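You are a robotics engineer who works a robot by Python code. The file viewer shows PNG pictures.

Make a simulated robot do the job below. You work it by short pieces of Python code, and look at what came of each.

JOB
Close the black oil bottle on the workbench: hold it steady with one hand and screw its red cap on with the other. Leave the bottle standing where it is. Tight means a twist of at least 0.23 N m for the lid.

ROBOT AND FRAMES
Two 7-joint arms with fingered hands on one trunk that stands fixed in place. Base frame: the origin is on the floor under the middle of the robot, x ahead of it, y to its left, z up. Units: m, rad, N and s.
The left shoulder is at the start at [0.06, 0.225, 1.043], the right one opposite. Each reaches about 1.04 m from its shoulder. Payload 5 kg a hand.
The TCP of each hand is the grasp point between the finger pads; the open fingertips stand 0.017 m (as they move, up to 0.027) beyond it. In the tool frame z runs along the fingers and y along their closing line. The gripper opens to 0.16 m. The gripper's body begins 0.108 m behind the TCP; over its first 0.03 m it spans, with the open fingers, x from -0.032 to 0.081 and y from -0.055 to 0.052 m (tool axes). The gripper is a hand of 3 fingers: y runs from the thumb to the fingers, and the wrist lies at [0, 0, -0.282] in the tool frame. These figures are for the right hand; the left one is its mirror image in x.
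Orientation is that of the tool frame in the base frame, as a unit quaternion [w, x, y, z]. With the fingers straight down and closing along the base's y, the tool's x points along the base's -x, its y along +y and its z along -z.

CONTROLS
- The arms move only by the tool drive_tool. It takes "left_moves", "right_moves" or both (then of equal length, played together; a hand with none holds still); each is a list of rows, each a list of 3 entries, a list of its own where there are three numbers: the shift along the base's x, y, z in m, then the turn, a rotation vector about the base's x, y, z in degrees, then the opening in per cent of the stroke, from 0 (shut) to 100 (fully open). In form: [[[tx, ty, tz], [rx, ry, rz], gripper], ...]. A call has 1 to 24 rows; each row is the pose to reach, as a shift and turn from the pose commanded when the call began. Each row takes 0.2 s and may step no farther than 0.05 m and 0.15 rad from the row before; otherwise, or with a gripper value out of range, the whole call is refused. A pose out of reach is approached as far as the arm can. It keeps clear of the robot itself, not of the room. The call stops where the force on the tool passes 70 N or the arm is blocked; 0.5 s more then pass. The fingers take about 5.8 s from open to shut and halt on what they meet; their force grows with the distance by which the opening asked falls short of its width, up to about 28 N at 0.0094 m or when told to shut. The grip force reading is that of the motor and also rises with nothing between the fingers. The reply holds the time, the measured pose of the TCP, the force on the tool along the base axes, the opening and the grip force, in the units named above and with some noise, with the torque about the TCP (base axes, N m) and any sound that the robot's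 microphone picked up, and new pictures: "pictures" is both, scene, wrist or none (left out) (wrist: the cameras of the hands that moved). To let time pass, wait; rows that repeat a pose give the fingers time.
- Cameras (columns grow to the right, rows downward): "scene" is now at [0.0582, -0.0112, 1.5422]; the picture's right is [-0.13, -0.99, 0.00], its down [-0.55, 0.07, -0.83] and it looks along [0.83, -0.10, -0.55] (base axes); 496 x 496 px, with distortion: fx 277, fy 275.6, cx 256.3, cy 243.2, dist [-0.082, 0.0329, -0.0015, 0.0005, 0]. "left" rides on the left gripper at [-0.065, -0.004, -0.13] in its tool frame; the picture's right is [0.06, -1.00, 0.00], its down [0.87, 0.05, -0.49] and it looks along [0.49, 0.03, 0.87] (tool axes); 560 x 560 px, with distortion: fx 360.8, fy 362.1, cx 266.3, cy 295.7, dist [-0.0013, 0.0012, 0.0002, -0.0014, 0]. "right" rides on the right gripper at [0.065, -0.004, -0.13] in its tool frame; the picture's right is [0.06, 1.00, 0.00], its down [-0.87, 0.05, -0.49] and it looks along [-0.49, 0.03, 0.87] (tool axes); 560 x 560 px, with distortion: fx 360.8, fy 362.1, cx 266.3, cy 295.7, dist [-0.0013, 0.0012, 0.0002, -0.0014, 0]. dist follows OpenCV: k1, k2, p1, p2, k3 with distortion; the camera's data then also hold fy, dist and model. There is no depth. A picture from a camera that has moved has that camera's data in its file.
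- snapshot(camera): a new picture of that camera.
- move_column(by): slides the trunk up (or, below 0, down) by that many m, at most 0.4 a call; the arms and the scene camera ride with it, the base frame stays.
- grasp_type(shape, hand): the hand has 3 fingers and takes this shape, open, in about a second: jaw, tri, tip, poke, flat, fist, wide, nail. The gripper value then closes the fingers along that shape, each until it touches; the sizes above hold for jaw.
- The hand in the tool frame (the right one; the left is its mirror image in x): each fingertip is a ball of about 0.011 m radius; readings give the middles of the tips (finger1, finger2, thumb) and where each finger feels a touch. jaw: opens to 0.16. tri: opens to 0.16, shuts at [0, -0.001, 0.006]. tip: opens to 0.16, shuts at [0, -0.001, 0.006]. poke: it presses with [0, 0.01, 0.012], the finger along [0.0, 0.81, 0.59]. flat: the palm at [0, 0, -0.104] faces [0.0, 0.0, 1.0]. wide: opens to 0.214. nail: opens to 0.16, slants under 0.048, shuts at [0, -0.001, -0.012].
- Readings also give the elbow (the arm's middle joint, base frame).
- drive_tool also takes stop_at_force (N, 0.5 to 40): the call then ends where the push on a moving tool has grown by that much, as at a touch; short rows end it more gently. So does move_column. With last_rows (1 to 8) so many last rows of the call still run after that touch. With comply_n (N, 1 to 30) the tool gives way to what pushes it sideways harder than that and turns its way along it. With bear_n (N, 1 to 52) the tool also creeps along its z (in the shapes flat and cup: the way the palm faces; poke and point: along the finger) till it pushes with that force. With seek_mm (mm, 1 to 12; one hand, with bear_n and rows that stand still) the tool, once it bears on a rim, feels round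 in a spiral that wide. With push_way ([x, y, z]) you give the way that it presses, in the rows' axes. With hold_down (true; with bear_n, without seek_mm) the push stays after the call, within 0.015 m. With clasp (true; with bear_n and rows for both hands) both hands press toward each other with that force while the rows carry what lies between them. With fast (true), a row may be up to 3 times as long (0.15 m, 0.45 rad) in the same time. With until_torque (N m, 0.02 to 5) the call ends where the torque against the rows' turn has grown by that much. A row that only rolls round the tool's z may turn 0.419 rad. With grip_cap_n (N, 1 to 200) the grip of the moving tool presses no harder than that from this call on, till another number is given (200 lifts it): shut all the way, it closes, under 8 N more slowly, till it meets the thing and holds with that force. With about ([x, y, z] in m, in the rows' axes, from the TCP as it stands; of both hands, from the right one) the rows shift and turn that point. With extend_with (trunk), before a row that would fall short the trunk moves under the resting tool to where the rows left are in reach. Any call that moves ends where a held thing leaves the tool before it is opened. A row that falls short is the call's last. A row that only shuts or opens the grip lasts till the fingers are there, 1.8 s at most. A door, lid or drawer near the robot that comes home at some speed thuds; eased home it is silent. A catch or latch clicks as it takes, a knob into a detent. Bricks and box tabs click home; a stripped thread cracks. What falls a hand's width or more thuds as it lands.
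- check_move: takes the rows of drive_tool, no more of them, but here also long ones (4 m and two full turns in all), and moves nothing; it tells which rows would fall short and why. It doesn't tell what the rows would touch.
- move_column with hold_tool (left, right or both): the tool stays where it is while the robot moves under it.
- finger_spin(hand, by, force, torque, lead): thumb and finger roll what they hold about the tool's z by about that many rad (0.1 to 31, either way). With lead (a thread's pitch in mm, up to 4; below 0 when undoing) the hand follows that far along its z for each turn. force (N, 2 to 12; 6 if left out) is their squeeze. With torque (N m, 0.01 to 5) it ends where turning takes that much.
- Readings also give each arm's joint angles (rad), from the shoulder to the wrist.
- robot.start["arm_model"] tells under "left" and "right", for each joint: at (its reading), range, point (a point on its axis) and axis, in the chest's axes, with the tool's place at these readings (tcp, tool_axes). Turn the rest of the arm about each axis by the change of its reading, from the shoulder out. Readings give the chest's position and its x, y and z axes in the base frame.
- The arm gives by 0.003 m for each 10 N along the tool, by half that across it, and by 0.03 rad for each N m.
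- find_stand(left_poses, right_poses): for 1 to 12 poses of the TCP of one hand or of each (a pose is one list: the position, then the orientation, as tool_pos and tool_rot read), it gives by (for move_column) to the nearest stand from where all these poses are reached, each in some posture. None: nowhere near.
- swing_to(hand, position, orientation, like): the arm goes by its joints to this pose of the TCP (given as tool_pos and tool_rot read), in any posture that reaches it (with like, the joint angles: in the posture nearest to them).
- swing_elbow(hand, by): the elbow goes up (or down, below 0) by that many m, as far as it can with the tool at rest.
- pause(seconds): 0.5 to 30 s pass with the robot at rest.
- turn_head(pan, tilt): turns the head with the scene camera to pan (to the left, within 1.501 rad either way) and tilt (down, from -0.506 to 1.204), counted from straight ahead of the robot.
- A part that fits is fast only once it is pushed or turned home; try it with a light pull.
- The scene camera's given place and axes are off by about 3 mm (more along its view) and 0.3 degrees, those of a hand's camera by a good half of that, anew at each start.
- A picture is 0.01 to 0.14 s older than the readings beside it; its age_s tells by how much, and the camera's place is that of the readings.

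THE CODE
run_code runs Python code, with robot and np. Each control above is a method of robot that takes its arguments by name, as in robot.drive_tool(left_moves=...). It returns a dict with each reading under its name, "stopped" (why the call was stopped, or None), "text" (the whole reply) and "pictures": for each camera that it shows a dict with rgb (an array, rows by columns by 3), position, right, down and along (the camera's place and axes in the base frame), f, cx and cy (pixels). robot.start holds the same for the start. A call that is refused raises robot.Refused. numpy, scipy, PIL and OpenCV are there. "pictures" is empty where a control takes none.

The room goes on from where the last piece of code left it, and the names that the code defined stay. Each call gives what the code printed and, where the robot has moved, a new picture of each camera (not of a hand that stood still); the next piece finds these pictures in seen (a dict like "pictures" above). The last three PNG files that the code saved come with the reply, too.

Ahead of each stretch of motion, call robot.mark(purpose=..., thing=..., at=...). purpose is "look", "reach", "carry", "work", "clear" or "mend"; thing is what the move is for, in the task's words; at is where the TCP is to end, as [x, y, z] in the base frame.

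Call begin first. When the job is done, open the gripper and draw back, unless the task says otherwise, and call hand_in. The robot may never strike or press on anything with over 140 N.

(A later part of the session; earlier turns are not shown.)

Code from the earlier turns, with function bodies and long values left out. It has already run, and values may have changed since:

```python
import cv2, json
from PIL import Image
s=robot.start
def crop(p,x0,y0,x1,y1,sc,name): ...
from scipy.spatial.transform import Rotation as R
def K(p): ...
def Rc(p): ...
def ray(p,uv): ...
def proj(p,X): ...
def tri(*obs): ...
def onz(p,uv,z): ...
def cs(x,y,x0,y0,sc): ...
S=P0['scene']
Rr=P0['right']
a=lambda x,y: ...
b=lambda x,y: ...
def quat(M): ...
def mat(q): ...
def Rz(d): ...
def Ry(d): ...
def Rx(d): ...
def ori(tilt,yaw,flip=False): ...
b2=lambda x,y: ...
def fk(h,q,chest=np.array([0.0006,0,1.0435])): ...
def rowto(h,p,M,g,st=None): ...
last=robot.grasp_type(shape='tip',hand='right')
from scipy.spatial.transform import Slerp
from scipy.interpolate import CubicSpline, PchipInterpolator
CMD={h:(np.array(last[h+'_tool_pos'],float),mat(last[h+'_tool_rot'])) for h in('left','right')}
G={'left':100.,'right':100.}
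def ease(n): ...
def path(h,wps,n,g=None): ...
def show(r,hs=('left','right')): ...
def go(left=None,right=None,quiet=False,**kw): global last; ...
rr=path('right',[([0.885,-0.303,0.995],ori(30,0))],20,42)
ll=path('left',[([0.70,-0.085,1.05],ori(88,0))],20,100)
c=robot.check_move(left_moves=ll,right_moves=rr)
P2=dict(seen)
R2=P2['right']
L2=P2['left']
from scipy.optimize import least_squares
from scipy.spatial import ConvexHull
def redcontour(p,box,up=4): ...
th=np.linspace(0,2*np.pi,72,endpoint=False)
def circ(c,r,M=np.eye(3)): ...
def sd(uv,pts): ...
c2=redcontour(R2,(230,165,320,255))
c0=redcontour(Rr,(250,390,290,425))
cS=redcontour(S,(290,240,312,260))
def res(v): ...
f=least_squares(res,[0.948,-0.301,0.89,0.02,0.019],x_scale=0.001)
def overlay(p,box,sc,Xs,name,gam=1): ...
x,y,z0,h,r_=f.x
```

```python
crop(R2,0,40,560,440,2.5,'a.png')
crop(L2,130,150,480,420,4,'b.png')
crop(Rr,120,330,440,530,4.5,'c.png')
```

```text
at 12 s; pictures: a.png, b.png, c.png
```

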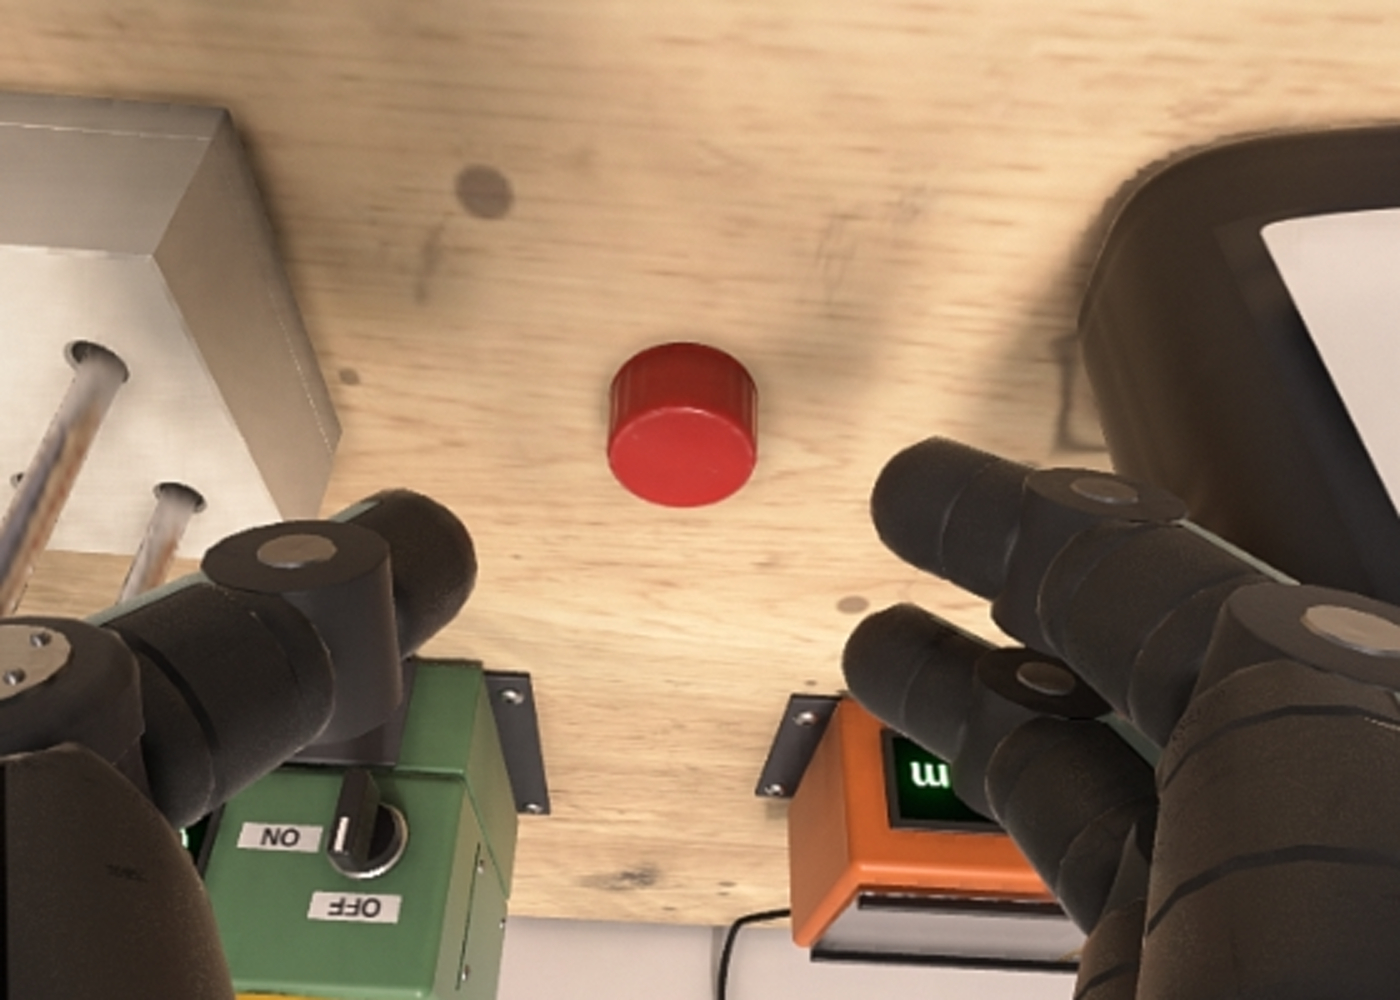

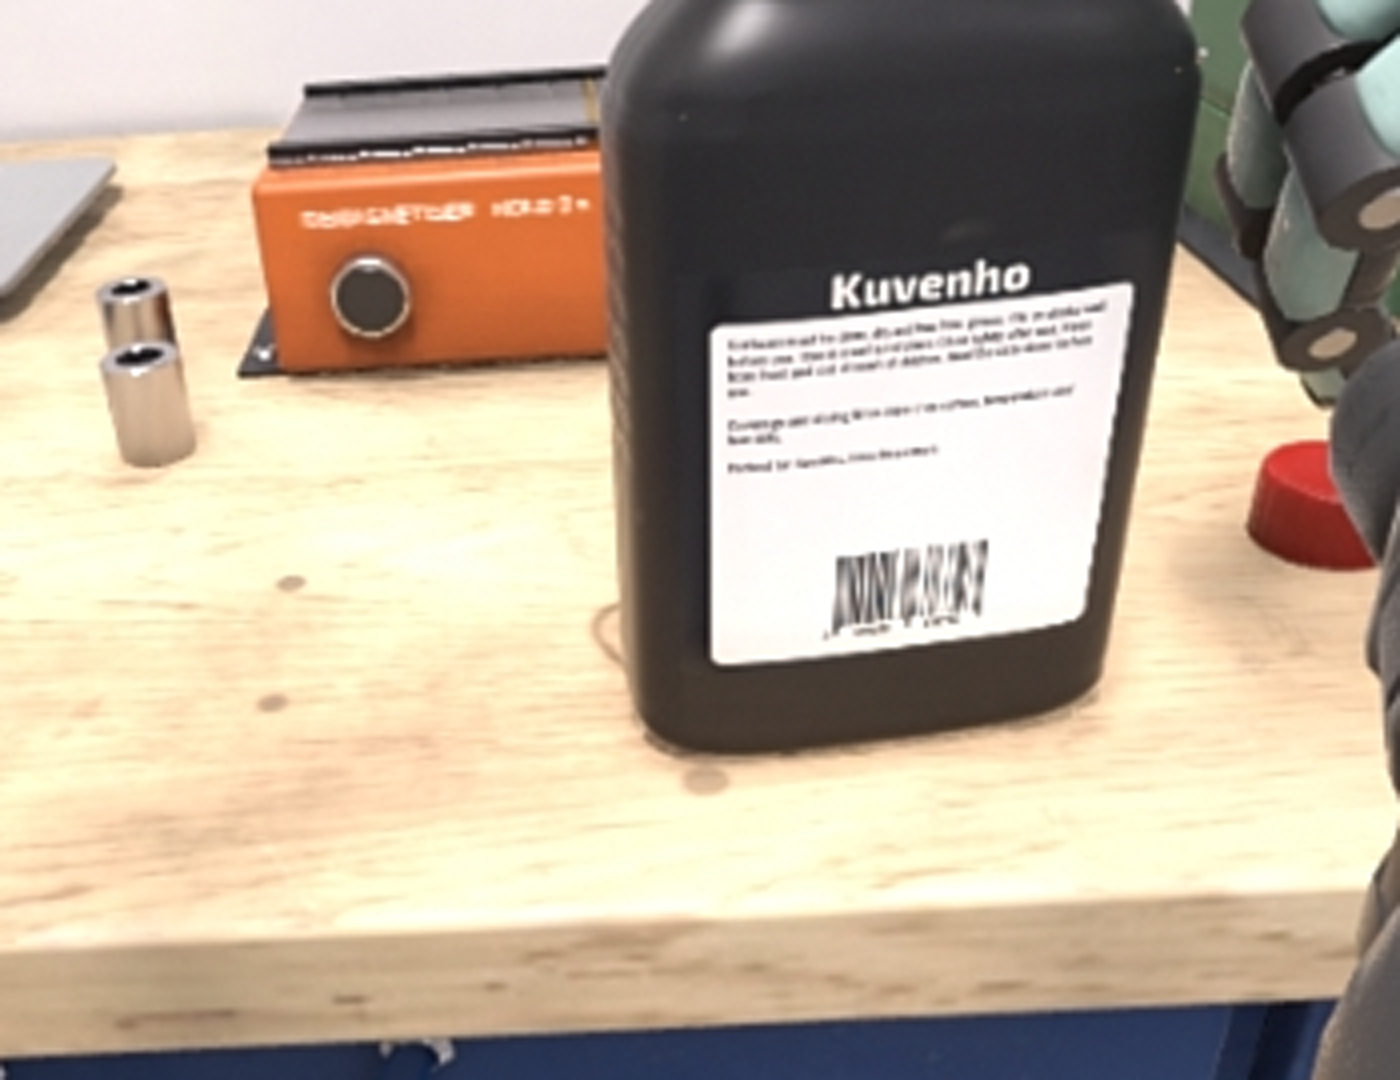

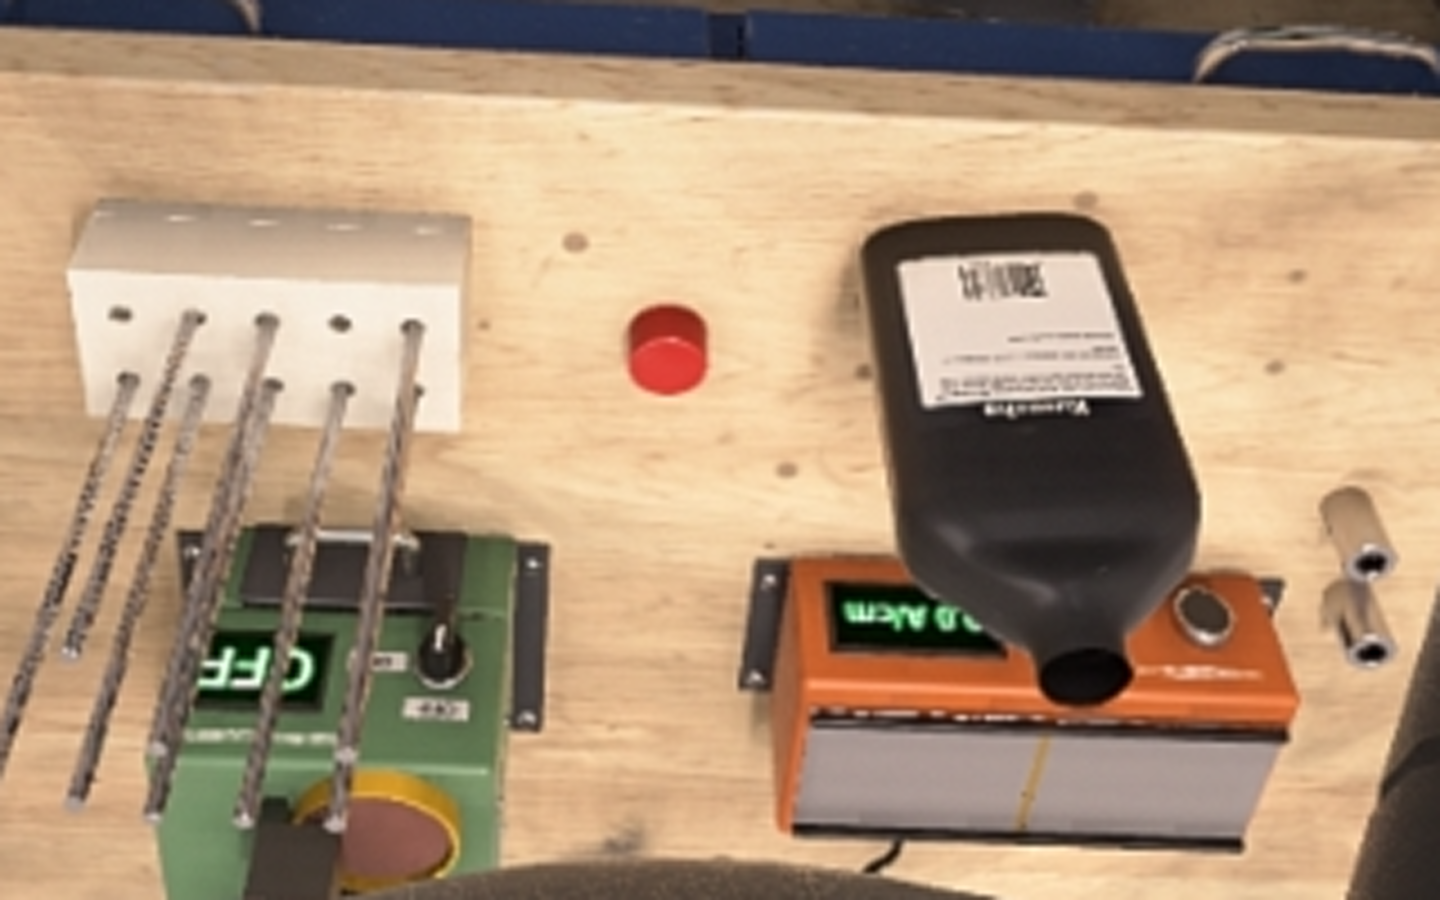

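```python
r2=lambda x,y:cs(x,y,0,40,2.5); l2=lambda x,y:cs(x,y,130,150,4); r0=lambda x,y:cs(x,y,120,330,4.5)
views={'S':(S,'s'),'R0':(Rr,'r'),'R2':(R2,'r'),'L2':(L2,'l')}
pts={
'k1':(1,{'S':a(691,541),'R0':r0(575,242),'R2':r2(484,192)}),
'k2':(1,{'S':a(340,609),'R0':r0(1086,201),'L2':l2(705,780)}),
'k3':(1,{'S':a(149,526),'R0':r0(1275,367),'L2':l2(290,583)}),
'k4':(1,{'S':a(158,582),'R0':r0(1297,276),'L2':l2(272,703)}),
'k5':(1,{'R0':r0(484,325),'R2':r2(349,376)}),
'k6':(1,{'R0':r0(787,470),'R2':r2(852,604)}),
'k7':(1,{'R0':r0(770,546),'R2':r2(811,683)}),
's1':(0,{'R0':r0(533,565),'R2':r2(511,696)}),
's2':(0,{'R0':r0(528,718),'R2':r2(534,808)}),
's3':(0,{'R0':r0(769,580),'R2':r2(805,718)}),
's4':(0,{'R0':r0(755,679),'R2':r2(773,790)}),
'off':(0,{'R0':r0(436,710),'R2':r2(353,907)}),
'on':(0,{'R0':r0(377,661),'R2':r2(279,837)}),
'btn':(0,{'R0':r0(1202,614),'L2':l2(370,297),'S':a(159,368)}),
'so1':(0,{'R0':r0(1371,562),'L2':l2(140,356),'S':a(52,409)}),
'so2':(0,{'R0':r0(1371,653),'L2':l2(131,289)}),
'lbl':(0,{'R0':r0(1097,252),'L2':l2(711,666),'S':a(343,567)}),
'lbr':(0,{'R0':r0(896,260),'L2':l2(1085,615),'R2':r2(1258,226)}),
'ltl':(0,{'R0':r0(1143,396),'L2':l2(710,325),'S':a(343,457)}),
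'ltr':(0,{'R0':r0(924,408),'L2':l2(1134,282),'S':a(490,434)}),
'neck':(0,{'R0':b(706,701),'L2':cs(396,81,260,60,4),'S':a(408,269)}),
}
def adj(p,m,e):
    q=dict(p);M=Rc(p)
    q['position']=p['position']+M.T@m[:3]+e[:3]
    M2=(R.from_rotvec(e[3:]).as_matrix()@M.T@R.from_rotvec(m[3:]).as_matrix()).T
    q['right'],q['down'],q['along']=M2;return q
def bundle():
    vn=list(views);pn=list(pts)
    X0=np.array([tri(*[(views[v][0],u) for v,u in pts[n][1].items()])[0] for n in pn])
    def unpack(v):
        m={c:v[6*i:6*i+6] for i,c in enumerate('srl')};e={n:v[18+6*i:24+6*i] for i,n in enumerate(vn)}
        k=18+6*len(vn);return m,e,v[k],v[k+1:].reshape(-1,3)
    def res(v):
        m,e,z,X=unpack(v);o=[]
        for n in vn:
            c=adj(views[n][0],m[views[n][1]],e[n]);idx=[i for i,k in enumerate(pn) if n in pts[k][1]]
            o+=list(((proj(c,X[idx])-np.array([pts[pn[i]][1][n] for i in idx]))/0.4).ravel())
            o+=list(e[n]/np.array([.0004]*3+[.001]*3))
        for c,k in zip('srl',(1,.6,.6)): o+=list(m[c]/(k*np.array([.002,.002,.003]+[.0035]*3)))
        o+=[(X[i,2]-z)/0.0002 for i,k in enumerate(pn) if pts[k][0]]
        return np.array(o)
    f=least_squares(res,np.r_[np.zeros(18+6*len(vn)),0.89,X0.ravel()],x_scale=0.001,loss='soft_l1')
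    m,e,z,X=unpack(f.x);cov=np.linalg.inv(f.jac.T@f.jac)
    print('z',z,'+-',np.sqrt(cov[18+6*len(vn),18+6*len(vn)]),'rms',f.fun.std());print({k:v.round(4) for k,v in m.items()})
    return m,{n:adj(views[n][0],m[views[n][1]],e[n]) for n in vn},z,dict(zip(pn,X))
MT,V,ZT,XP=bundle()
for k in ('lbl','lbr','ltl','ltr','neck'): print(k,XP[k].round(4))
def res(v):
    x,y,h,r=v;X=np.r_[circ([x,y,ZT],r),circ([x,y,ZT+h-0.001],r),circ([x,y,ZT+h],r-0.001)]
    return np.r_[sd(proj(V['R2'],X),c2),0.5*sd(proj(V['R0'],X),c0)]
f=least_squares(res,[0.948,-0.301,0.02,0.019],x_scale=0.001);print(f.x.round(4),np.std(f.fun))
def tips(st,h): return np.array(st[h+'_tool_pos'])+np.array(st[h+'_fingertips'])@mat(st[h+'_tool_rot']).T
def ball(p,c,r=0.011):
    d=c-p['position'];d/=np.linalg.norm(d);u=np.cross(d,[0,0,1]);u/=np.linalg.norm(u);return circ(c,r,np.c_[u,np.cross(d,u),d])
overlay(V['R2'],(100,170,460,350),4,[ball(V['R2'],c) for c in tips(last,'right')],'a.png',0.7)
```

```text
z 0.897218111934383 +- 0.0018095144146315937 rms 0.32550868695316976
{'s': array([ 0.0007, -0.0002,  0.0006,  0.0001,  0.0018,  0.0004]), 'r': array([ 0.0002, -0.0005, -0.0011,  0.0009,  0.0017, -0.0001]), 'l': array([-0.0001, -0.0002,  0.003 ,  0.0001,  0.0004, -0.0002])}
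lbl [ 0.8428 -0.115   0.9287]
lbr [ 0.8546 -0.2028  0.9292]
ltl [ 0.8431 -0.1152  1.0101]
ltr [ 0.8551 -0.2024  1.0092]
neck [ 0.8754 -0.1558  1.1095]
[ 0.9353 -0.2999  0.0224  0.0189] 0.28609324044687345
at 12 s; pictures: a.png
```

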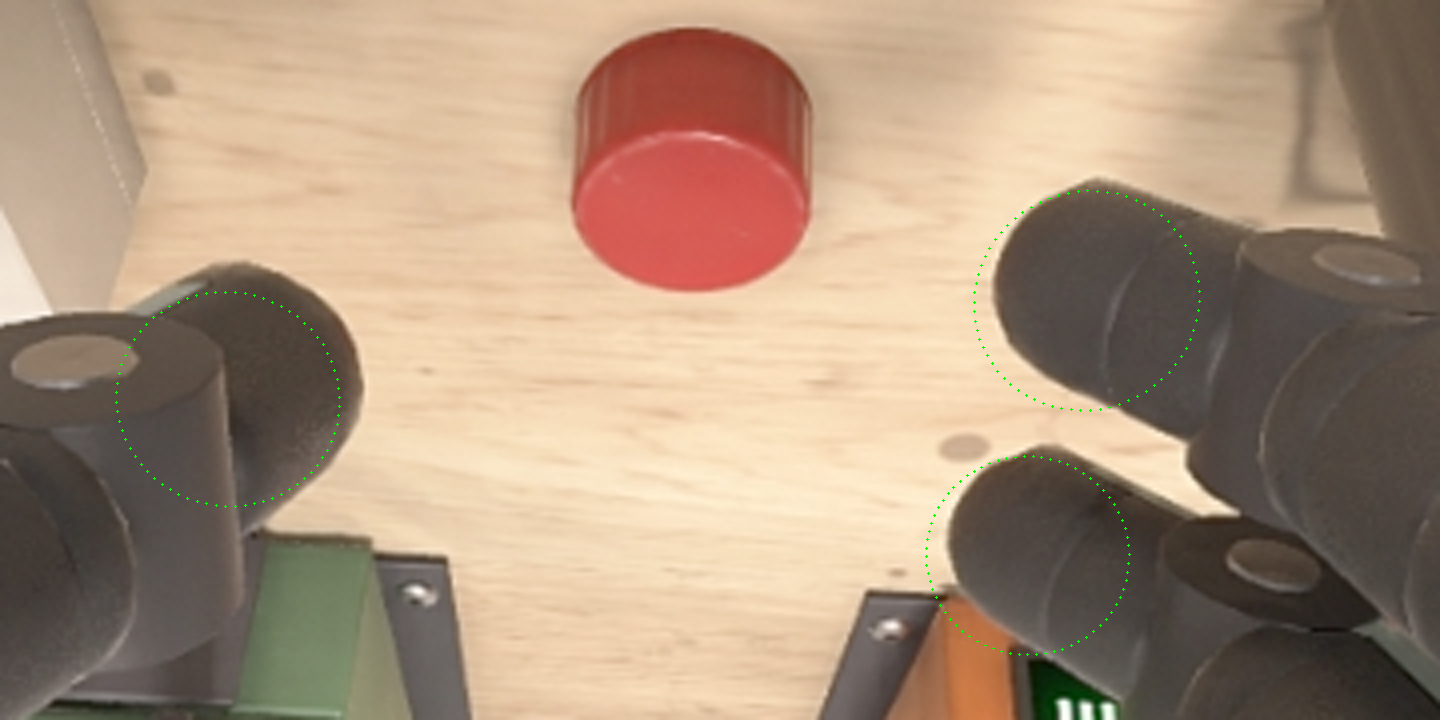

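```python
ST2=last
t2=lambda x,y:cs(x,y,100,170,4)
known=[('R2',np.array(ST2['right_fingertips']),ST2,'right',[t2(1101,292),t2(1046,546),t2(243,386)])]
def bundle():
    vn=list(views);pn=list(pts)
    X0=np.array([tri(*[(views[v][0],u) for v,u in pts[n][1].items()])[0] for n in pn])
    def unpack(v):
        m={c:v[6*i:6*i+6] for i,c in enumerate('srl')};e={n:v[18+6*i:24+6*i] for i,n in enumerate(vn)}
        k=18+6*len(vn);return m,e,v[k],v[k+1:].reshape(-1,3)
    def res(v):
        m,e,z,X=unpack(v);o=[]
        for n in vn:
            c=adj(views[n][0],m[views[n][1]],e[n]);idx=[i for i,k in enumerate(pn) if n in pts[k][1]]
            o+=list(((proj(c,X[idx])-np.array([pts[pn[i]][1][n] for i in idx]))/0.4).ravel())
            o+=list(e[n]/np.array([.0004]*3+[.001]*3))
        for n,_,st,h,uv in known:
            o+=list(((proj(adj(views[n][0],m[views[n][1]],np.zeros(6)),tips(st,h))-np.array(uv))/1.5).ravel())
        for c,k in zip('srl',(1,.6,.6)): o+=list(m[c]/(k*np.array([.002,.002,.003]+[.0035]*3)))
        o+=[(X[i,2]-z)/0.0002 for i,k in enumerate(pn) if pts[k][0]]
        return np.array(o)
    f=least_squares(res,np.r_[np.zeros(18+6*len(vn)),0.89,X0.ravel()],x_scale=0.001,loss='soft_l1')
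    m,e,z,X=unpack(f.x);cov=np.linalg.inv(f.jac.T@f.jac)
    print('z',z,'+-',np.sqrt(cov[18+6*len(vn),18+6*len(vn)]),'rms',f.fun.std());print({k:v.round(4) for k,v in m.items()})
    return m,{n:adj(views[n][0],m[views[n][1]],e[n]) for n in vn},z,dict(zip(pn,X))
MT,V,ZT,XP=bundle()
f=least_squares(res,[0.94,-0.301,0.02,0.019],x_scale=0.001);print(f.x.round(4),XP['neck'])
CAP=f.x[:2].copy()
MG=Rx(4)@ori(27,0)
loc=np.array([[0.015,0.0268,0.0062],[-0.015,0.0262,0.0062],[0,-0.031,0.0042]])
def grasp_pos(xy,zlow,M):
    w=loc@M.T; c=M@np.array([0,0.001,0.0055])
    return np.array([xy[0]-c[0],xy[1]-c[1],zlow-w[0,2]])
PG=grasp_pos(CAP,ZT+0.012,MG);print(PG,(PG+loc@MG.T).round(4))
rr=path('right',[(PG+[-0.004,0,0.02],MG)],7,38)
c=robot.check_move(right_moves=rr+[rowto('right',PG,MG,38)]);print(c['text'])
if 'every row is in reach' in c['text']:
    robot.mark(purpose="reach",thing="red cap",at=PG.tolist())
    r=go(None,rr)
```

```text
z 0.8972445333864475 +- 0.0015471249631541443 rms 0.3713766493191275
{'s': array([ 0.0008, -0.0004,  0.0008,  0.0007,  0.0025,  0.0003]), 'r': array([-0.0012,  0.0004, -0.0003,  0.0004,  0.0017, -0.0003]), 'l': array([ 0.0007, -0.0008,  0.0041,  0.0006,  0.0009, -0.0002])}
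[ 0.9369 -0.3011  0.0224  0.019 ] [ 0.87694453 -0.15686865  1.10955094]
[ 0.93440453 -0.30245775  0.91967911] [[ 0.9239 -0.2749  0.9092]
 [ 0.9506 -0.2764  0.9228]
 [ 0.9363 -0.3331  0.9138]]
every row is in reach
right fingertips at the last pose, as now bent (base frame): [[0.924, -0.257, 0.911], [0.951, -0.258, 0.925], [0.936, -0.344, 0.913]]
stopped None clock 14.2 chest [0.0001, -0.0005, 1.1933]
  right_tool_pos: [0.93, -0.3022, 0.9412]
  right_tool_rot: [0.233, 0.009, 0.972, 0.032]
  right_wrist_force: [0.1, -0.2, -0.7]
  right_wrist_torque: [-0.01, 0.01, -0.01]
  right_grip_width: 0.0608
  right_finger_force: 0.1
  right_shape: tip
  right_fingertips: [[0.0158, 0.0411, 0.0059], [-0.0151, 0.0411, 0.0062], [0.0012, -0.0421, 0.0048]]
  right_joint angles: [0.126, 1.271, 0.021, 0.555, -0.545, 0.962, -1.874]
  right_elbow: [0.4509, -0.3016, 1.2509]
  right joints allow a turn about the tool's z of: [4.363, -1.222]
at 14 s; pictures: scene, right
```

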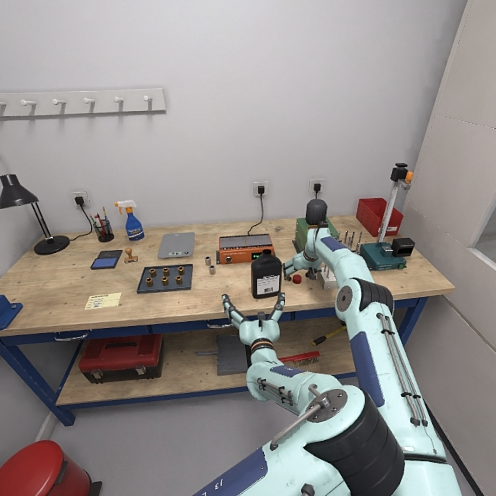

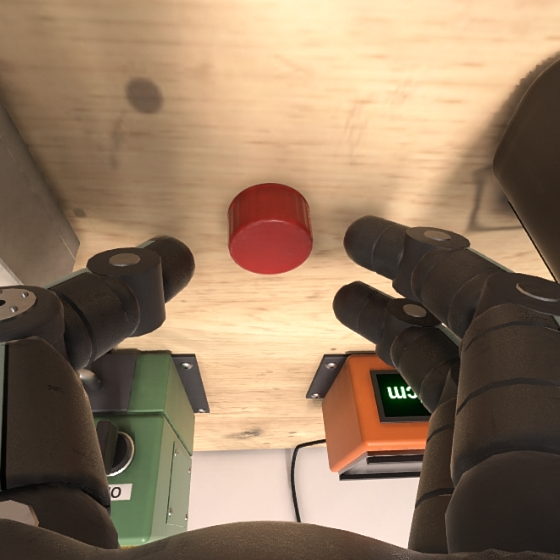

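```python
R3=seen['right'];ST3=last
def blob(p,uv,rad):
    x,y=int(round(uv[0])),int(round(uv[1]));g=p['rgb'][y-rad:y+rad+1,x-rad:x+rad+1,0].astype(float)
    g=cv2.GaussianBlur(g,(0,0),0.7);bg=np.median(np.r_[g[0],g[-1],g[:,0],g[:,-1]]);w=np.clip((bg-g)/(bg-g.min())-0.4,0,0.3)
    yy,xx=np.mgrid[-rad:rad+1,-rad:rad+1];return (x+(w*xx).sum()/w.sum(),y+(w*yy).sum()/w.sum())
views['R3']=(R3,'r')
pts['k1'][1]['R3']=blob(R3,(144,96),26);pts['k5'][1]['R3']=(79.5,212.5)
pts['s1'][1]['R3']=(187.3,365.5);pts['s3'][1]['R3']=(330,365)
print(pts['k1'][1]['R3'],blob(R2,(193,116),17),r2(484,192))
MT,V,ZT,XP=bundle()
c3=redcontour(R3,(210,165,330,290))
def res(v):
    x,y,h,r,z=v;X=np.r_[circ([x,y,z],r),circ([x,y,z+h-0.001],r),circ([x,y,z+h],r-0.001)]
    return np.r_[sd(proj(V['R3'],X),c3),sd(proj(V['R2'],X),c2),0.5*sd(proj(V['R0'],X),c0),(z-ZT)*5000]
f=least_squares(res,[0.94,-0.301,0.02,0.019,ZT],x_scale=0.001);print(f.x.round(4),f.fun.std(),XP['neck'])
x,y,h,r_,z=f.x
overlay(V['R3'],(100,150,460,380),4,[ball(V['R3'],c) for c in tips(last,'right')]+[circ([x,y,z],r_),circ([x,y,z+h],r_)],'a.png',0.7)
```

```text
(np.float64(143.0049850008659), np.float64(96.07661376442869)) (np.float64(192.75645582142667), np.float64(116.36107618548097)) (193.3, 116.5)
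z 0.8975896662929557 +- 0.0013892425327485965 rms 0.4300107682806813
{'s': array([ 0.0009, -0.0004,  0.0008,  0.0009,  0.0028,  0.0002]), 'r': array([-0.0011,  0.0003, -0.0002,  0.    ,  0.0011, -0.0005]), 'l': array([ 0.0009, -0.0009,  0.004 ,  0.0008,  0.0012, -0.0002])}
[ 0.9365 -0.3013  0.0223  0.019   0.8979] 0.3376261175614717 [ 0.87670989 -0.15714235  1.10982743]
at 14 s; pictures: a.png
```

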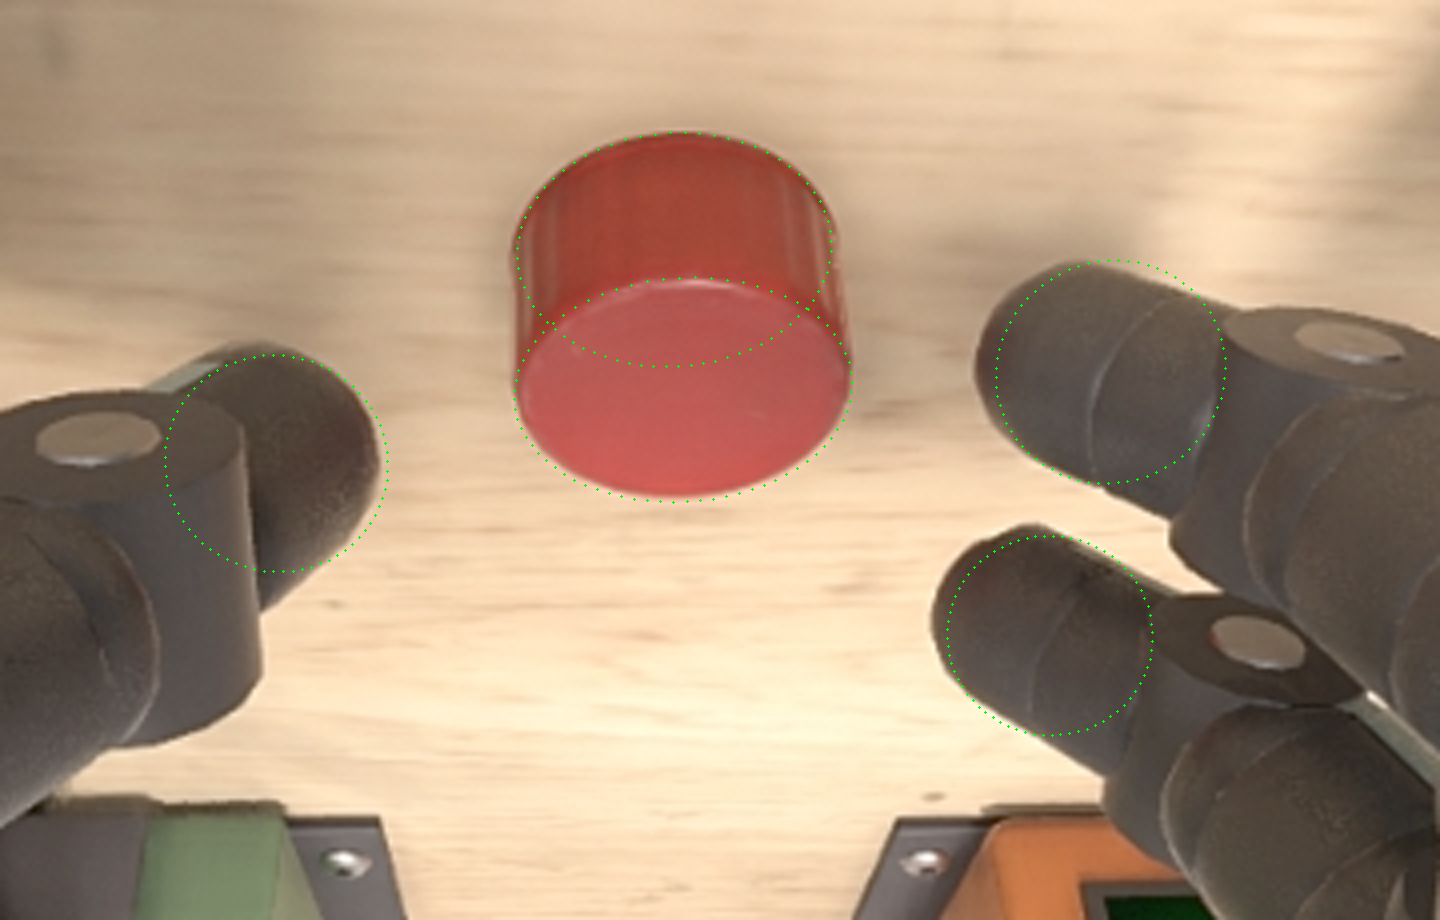

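```python
for p,st in((R2,ST2),(R3,ST3),(Rr,s)):
    M=mat(st['right_tool_rot']);print((M.T@(p['position']-st['right_tool_pos'])).round(4),(Rc(p)@M)[2].round(4))
CAP=np.array([0.9363,-0.3008]);PG=grasp_pos(CAP,0.8976+0.0118,MG);print(PG)
r=go(None,path('right',[(PG,MG)],5,38),stop_at_force=3)
if not r['stopped']:
    r=go(None,[[[0,0,0],[0,0,0],0]]*2,grip_cap_n=12)
```

```text
[ 0.0649 -0.0028 -0.1307] [-0.489   0.0282  0.8718]
[ 0.0655 -0.0061 -0.1299] [-0.4901  0.0335  0.871 ]
[ 0.0642 -0.0046 -0.1311] [-0.49    0.0303  0.8712]
[ 0.93380305 -0.30213941  0.91983458]
stopped stopped in row 5 (right hand): the force on the tool changed by as much as was asked; the commanded pose now lies on the row's line, as far along as the tool got clock 15.9 chest [-0.0003, -0.0005, 1.1933]
  right_tool_pos: [0.9336, -0.3026, 0.9223]
  right_tool_rot: [0.234, 0.009, 0.972, 0.034]
  right_wrist_force: [-0.1, -0.4, 2.6]
  right_wrist_torque: [0.06, 0.02, 0.01]
  right_grip_width: 0.0609
  right_finger_force: 0.0
  right_shape: tip
  right_fingertips: [[0.0158, 0.0411, 0.0059], [-0.0151, 0.0411, 0.0062], [0.0012, -0.0421, 0.0048]]
  right_touch: [[0.0209, 0.0409, 0.0186], -, -]
  right_joint angles: [0.134, 1.318, 0.024, 0.499, -0.543, 0.967, -1.888]
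  right_elbow: [0.4538, -0.2955, 1.2332]
  right joints allow a turn about the tool's z of: [5.061, -1.222]
  stopped in row 5 (right hand): the force on the tool changed by as much as was asked; the commanded pose now lies on the row's line, as far along as the tool got
at 16 s; pictures: scene, right
```

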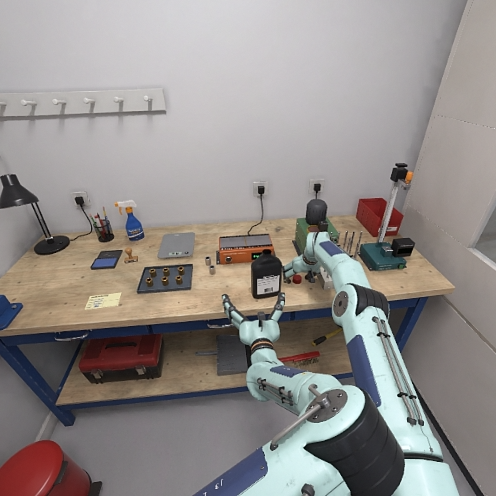

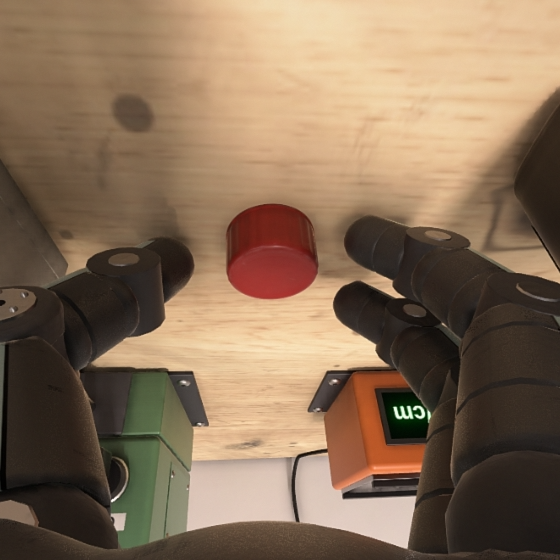

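```python
R4=seen['right'];ST4=last
CMD['right']=(CMD['right'][0],MG)
r=go(None,[[[-0.0005,0.0003,0.0008],[0,0,0],32],[[-0.0005,0.0003,0.001],[0,0,0],26],[[-0.0005,0.0003,0.001],[0,0,0],0]],grip_cap_n=12,pictures='wrist')
crop(r['pictures']['right'],140,160,420,360,4,'a.png')
```

```text
stopped None clock 18.3 chest [-0.0002, -0.0005, 1.1933]
  right_tool_pos: [0.9329, -0.3028, 0.9253]
  right_tool_rot: [0.234, 0.009, 0.972, 0.033]
  right_wrist_force: [-0.2, 0.1, 0.4]
  right_wrist_torque: [0.01, -0.01, -0.01]
  right_grip_width: 0.032
  right_finger_force: 8.7
  right_shape: tip
  right_fingertips: [[0.0143, 0.0271, 0.006], [-0.0152, 0.0258, 0.0064], [0.0004, -0.0265, 0.0029]]
  right_touch: [[0.0104, 0.0205, 0.008], [-0.01, 0.0197, 0.0107], [-0.0013, -0.0168, 0.0051]]
  right_joint angles: [0.133, 1.307, 0.024, 0.518, -0.543, 0.958, -1.881]
  right_elbow: [0.4557, -0.2995, 1.2423]
  right joints allow a turn about the tool's z of: [5.061, -1.222]
at 18 s; pictures: scene, right, a.png
```

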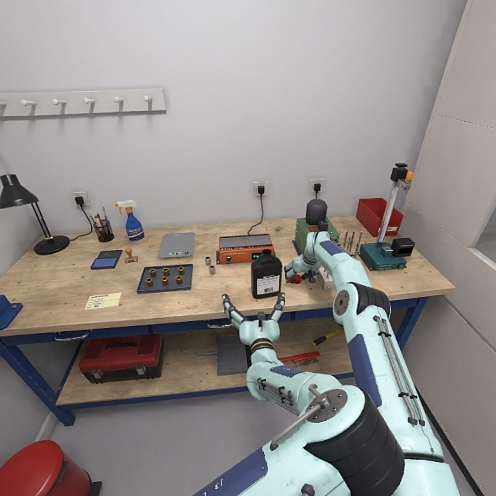

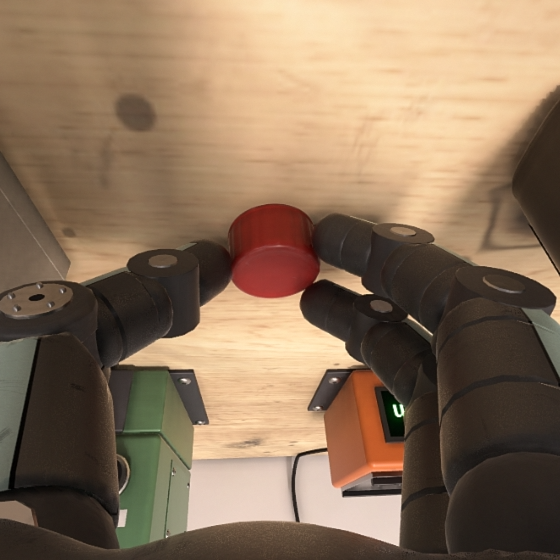

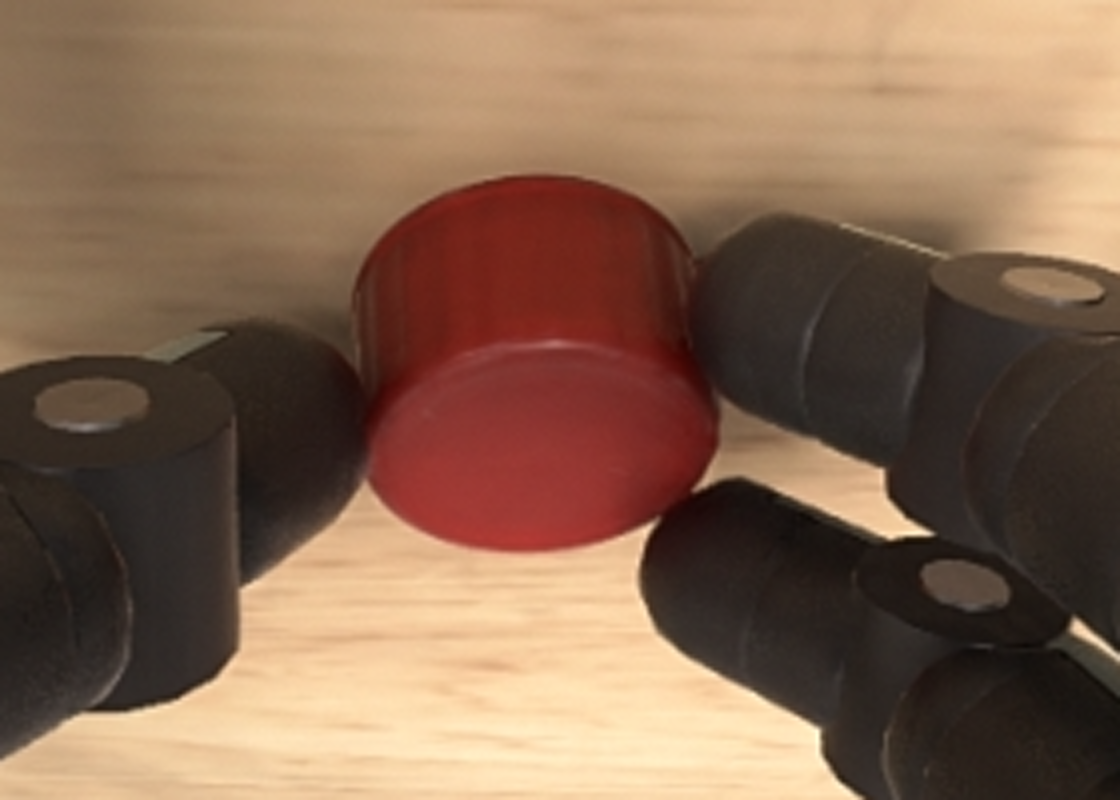

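```python
R5=seen['right'];ST5=last
# nominal camera in the tool frame
def intool(p,h='right'):
    q=dict(p);M0=np.diag([-1.,1,-1])
    q['position']=np.array([0.0649,-0.0042,-0.1304])
    A=np.array([[0.0612,0.9981,0.0],[-0.8695,0.0533,-0.4912],[-0.4903,0.0301,0.8710]])
    q['right'],q['down'],q['along']=A;return q
from scipy.ndimage import map_coordinates, gaussian_filter
def rededge(p,c,n=180,rmin=20,rmax=70):
    im=p['rgb'].astype(float);f=gaussian_filter((im[...,0]-im[...,1])/(im[...,0]+im[...,1]+25),0.5);out=[]
    rs=np.arange(rmin,rmax,0.1)
    for t in np.linspace(0,2*np.pi,n,endpoint=False):
        v=map_coordinates(f,[c[1]+rs*np.sin(t),c[0]+rs*np.cos(t)],order=1)
        i=np.argmax(v<0.24)
        if i==0: continue
        # refine on colour gradient
        seg=rs[max(i-25,0):i+25];col=np.array([map_coordinates(im[...,k],[c[1]+seg*np.sin(t),c[0]+seg*np.cos(t)],order=1) for k in range(3)]).T
        d=col[-1]-col[0];u=(col-col[0])@d/(d@d);j=np.argmax(u>0.5)
        out.append([c[0]+seg[j]*np.cos(t),c[1]+seg[j]*np.sin(t)])
    return np.array(out)
def capmodel(c,M,r,h,e=0.0012):
    z=M[:,2];return np.r_[circ(c,r,M),circ(c+z*(h-e),r,M),circ(c+z*(h-0.3*e),r-0.3*e,M),circ(c+z*h,r-e,M)]
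def capM(v): return MG.T@R.from_rotvec([v[0],v[1],0]).as_matrix()
# size from the picture with the cap still flat on the bench
T4=intool(R4);e4=rededge(R4,(272,251))
M4=mat(ST4['right_tool_rot'])
def res4(v):
    c=M4.T@(np.array([v[0],v[1],0.8992])-ST4['right_tool_pos']);return sd(proj(T4,capmodel(c,M4.T,v[2],v[3],v[4])),e4)
f4=least_squares(res4,[0.936,-0.301,0.019,0.022,0.001],x_scale=0.001,loss='soft_l1',f_scale=0.5);print(f4.x.round(4),f4.fun.std())
CR,CH,CE=f4.x[2:]
def fitcap(p,c=(274,250),rim=None,name=None):
    T=intool(p);e=rededge(p,c)
    def res(v):
        M=capM(v[3:]);o=sd(proj(T,capmodel(v[:3],M,CR,CH,CE)),e)
        if rim is not None: o=np.r_[o,3*sd(proj(T,circ(v[:3]+M[:,2]*(CH-0.3*CE),CR-0.3*CE,M)),np.array(rim))]
        return o
    f=least_squares(res,[0.008,0,0.02,0,0],x_scale=[.001]*3+[.02]*2,loss='cauchy',f_scale=0.5)
    c_,M=f.x[:3],capM(f.x[3:]);print('cap bottom in tool',c_.round(4),'tilt',np.degrees(f.x[3:]).round(1),'mad',np.median(abs(f.fun)).round(2))
    if name: overlay(T,(205,185,345,320),7,[circ(c_,CR,M),circ(c_+M[:,2]*(CH-0.3*CE),CR-0.3*CE,M)],name,0.6)
    return c_,M
fitcap(R4,name='b.png');cc,cM=fitcap(R5,name='a.png')
print('touch in cap frame',((np.array(last['right_touch'])-cc)@cM).round(4))
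```

```text
[ 0.9341 -0.3002  0.0187  0.0218  0.0018] 1.5795946851174827
cap bottom in tool [0.0104 0.0007 0.0203] tilt [0.1 0.8] mad 0.19
cap bottom in tool [0.0099 0.0013 0.0222] tilt [-1.4  0.6] mad 0.18
touch in cap frame [[-0.0071  0.0179  0.0141]
 [ 0.0123  0.0165  0.0211]
 [ 0.002  -0.0199  0.0186]]
at 18 s; pictures: b.png, a.png
```

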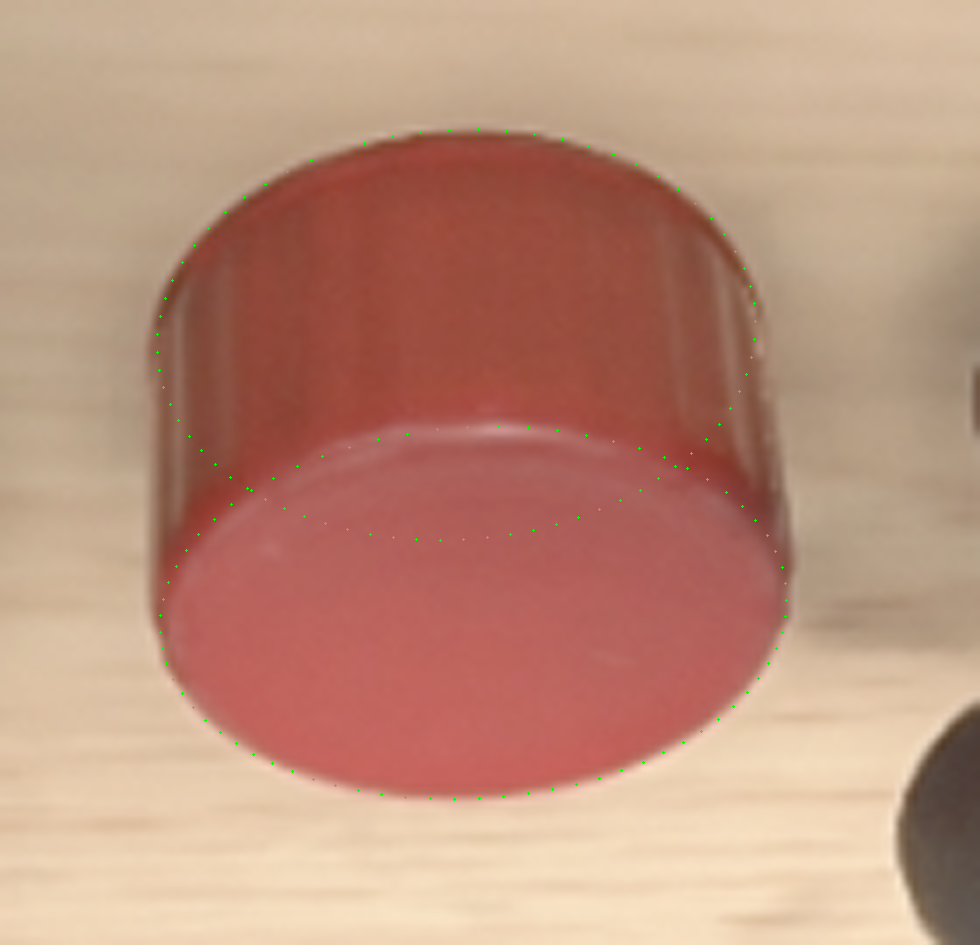

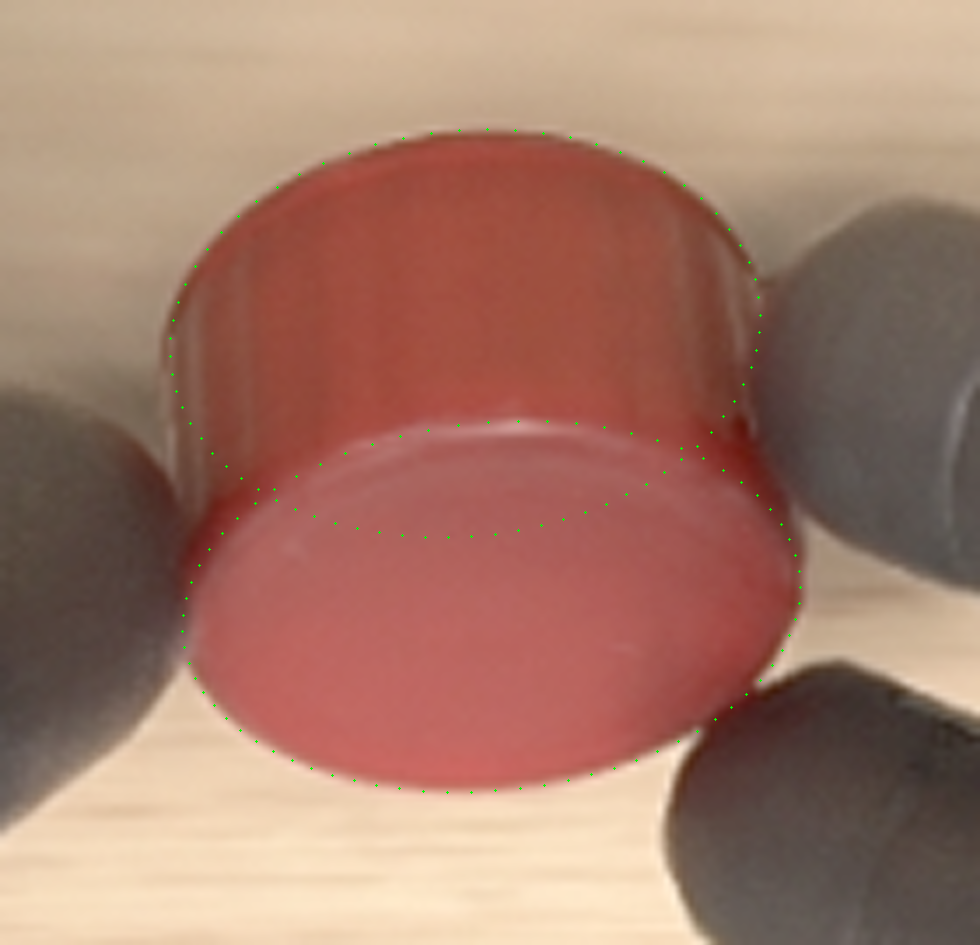

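```python
BC=np.array([0.876,-0.157]);BY=7.8
ML=ori(90,BY)
CMD['right']=(CMD['right'][0],MG)
p0=CMD['right'][0]
robot.mark(purpose="carry",thing="red cap",at=[0.885,-0.29,1.16])
rr=path('right',[(p0+[-0.003,0,0.04],MG),([0.885,-0.29,1.16],Rz(10)@MG)],16,0)
pre=np.r_[BC,1.015]-ML[:,2]*0.10
ll=[[[0,0,0],[0,0,0],100]]*7+path('left',[(pre,ML)],9,100)
c=robot.check_move(left_moves=ll,right_moves=rr);print(c['text'])
if 'every row is in reach' in c['text']:
    r=go(ll,rr)
```

```text
every row is in reach
left fingertips at the last pose, as now bent (base frame): [[0.771, -0.081, 1.03], [0.77, -0.081, 1.0], [0.794, -0.262, 1.015]]
right fingertips at the last pose, as now bent (base frame): [[0.869, -0.264, 1.151], [0.895, -0.262, 1.165], [0.89, -0.315, 1.156]]
stopped None clock 22.0 chest [-0.0002, -0.0005, 1.1927]
  left_tool_pos: [0.776, -0.1697, 1.0137]
  left_tool_rot: [0.704, -0.049, 0.707, 0.047]
  left_wrist_force: [0.0, -0.2, -0.5]
  left_wrist_torque: [-0.02, -0.01, 0.01]
  left_grip_width: 0.16
  left_finger_force: 0.1
  left_shape: jaw
  left_fingertips: [[-0.0148, 0.0912, 0.0058], [0.0148, 0.0907, 0.0062], [0.0001, -0.0919, 0.0047]]
  left_joint angles: [-1.157, 1.663, -0.773, 1.342, 1.66, -0.979, 1.534]
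  left_elbow: [0.2436, -0.1289, 1.2541]
  right_tool_pos: [0.8838, -0.2905, 1.1623]
  right_tool_rot: [0.229, -0.074, 0.969, 0.052]
  right_wrist_force: [0.1, 0.3, -1.1]
  right_wrist_torque: [0.0, 0.01, 0.01]
  right_grip_width: 0.0296
  right_finger_force: 8.3
  right_shape: tip
  right_fingertips: [[0.0154, 0.0274, 0.0073], [-0.0153, 0.0216, 0.0062], [0.0002, -0.0236, 0.0041]]
  right_touch: [[0.0117, 0.022, 0.0085], [-0.009, 0.0211, 0.0139], [-0.0005, -0.014, 0.0053]]
  right_joint angles: [0.045, 0.942, 0.044, 0.634, -0.59, 1.307, -2.145]
  right_elbow: [0.4061, -0.3067, 1.3802]
  left joints allow a turn about the tool's z of: [4.538, -1.571]
  right joints allow a turn about the tool's z of: [4.363, -0.873]
at 22 s; pictures: scene, right, left
```

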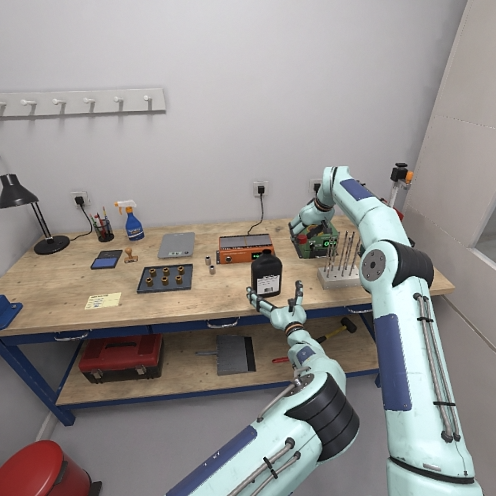

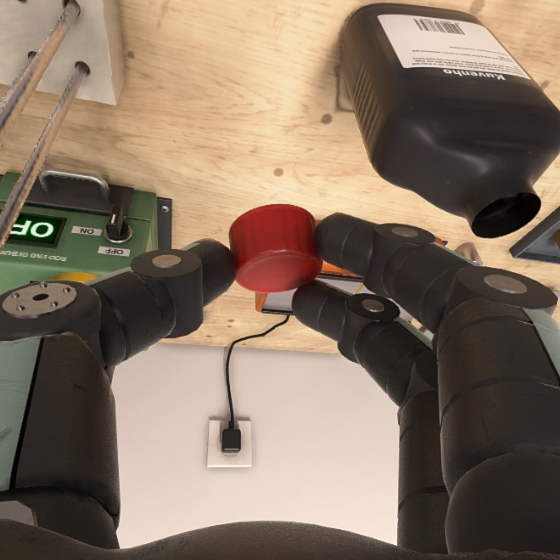

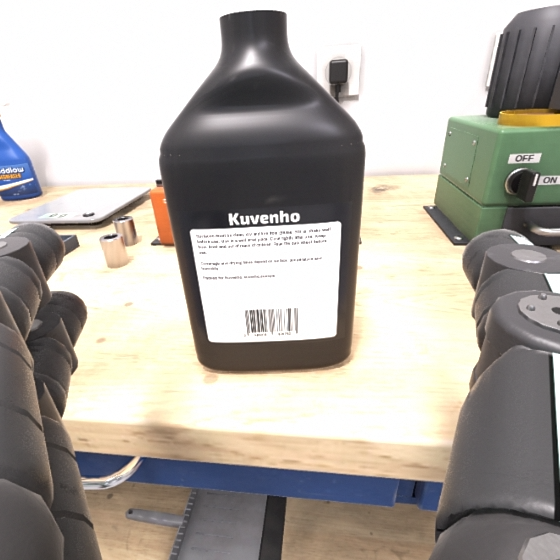

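```python
R6=seen['right'];L6=seen['left'];ST6=last
cc,cM=fitcap(r['pictures']['right']) if r['pictures'] else (None,None)
cc,cM=fitcap(R6,name='a.png')
print('touch in cap frame',((np.array(last['right_touch'])-cc)@cM).round(4))
print('tips in cap frame',((np.array(last['right_fingertips'])-cc)@cM).round(4))
overlay(R6,(440,160,560,260),8,[],'b.png',0.5)
overlay(L6,(140,0,390,380),3,[],'c.png',0.7)
```

```text
cap bottom in tool [0.0122 0.0015 0.0216] tilt [-5.   9.5] mad 0.44
touch in cap frame [[-0.0078  0.0184  0.0139]
 [ 0.0121  0.0166  0.0216]
 [ 0.0008 -0.0185  0.018 ]]
tips in cap frame [[-0.0116  0.0239  0.0135]
 [ 0.0126  0.0156  0.0315]
 [-0.0003 -0.0281  0.017 ]]
at 22 s; pictures: a.png, b.png, c.png
```

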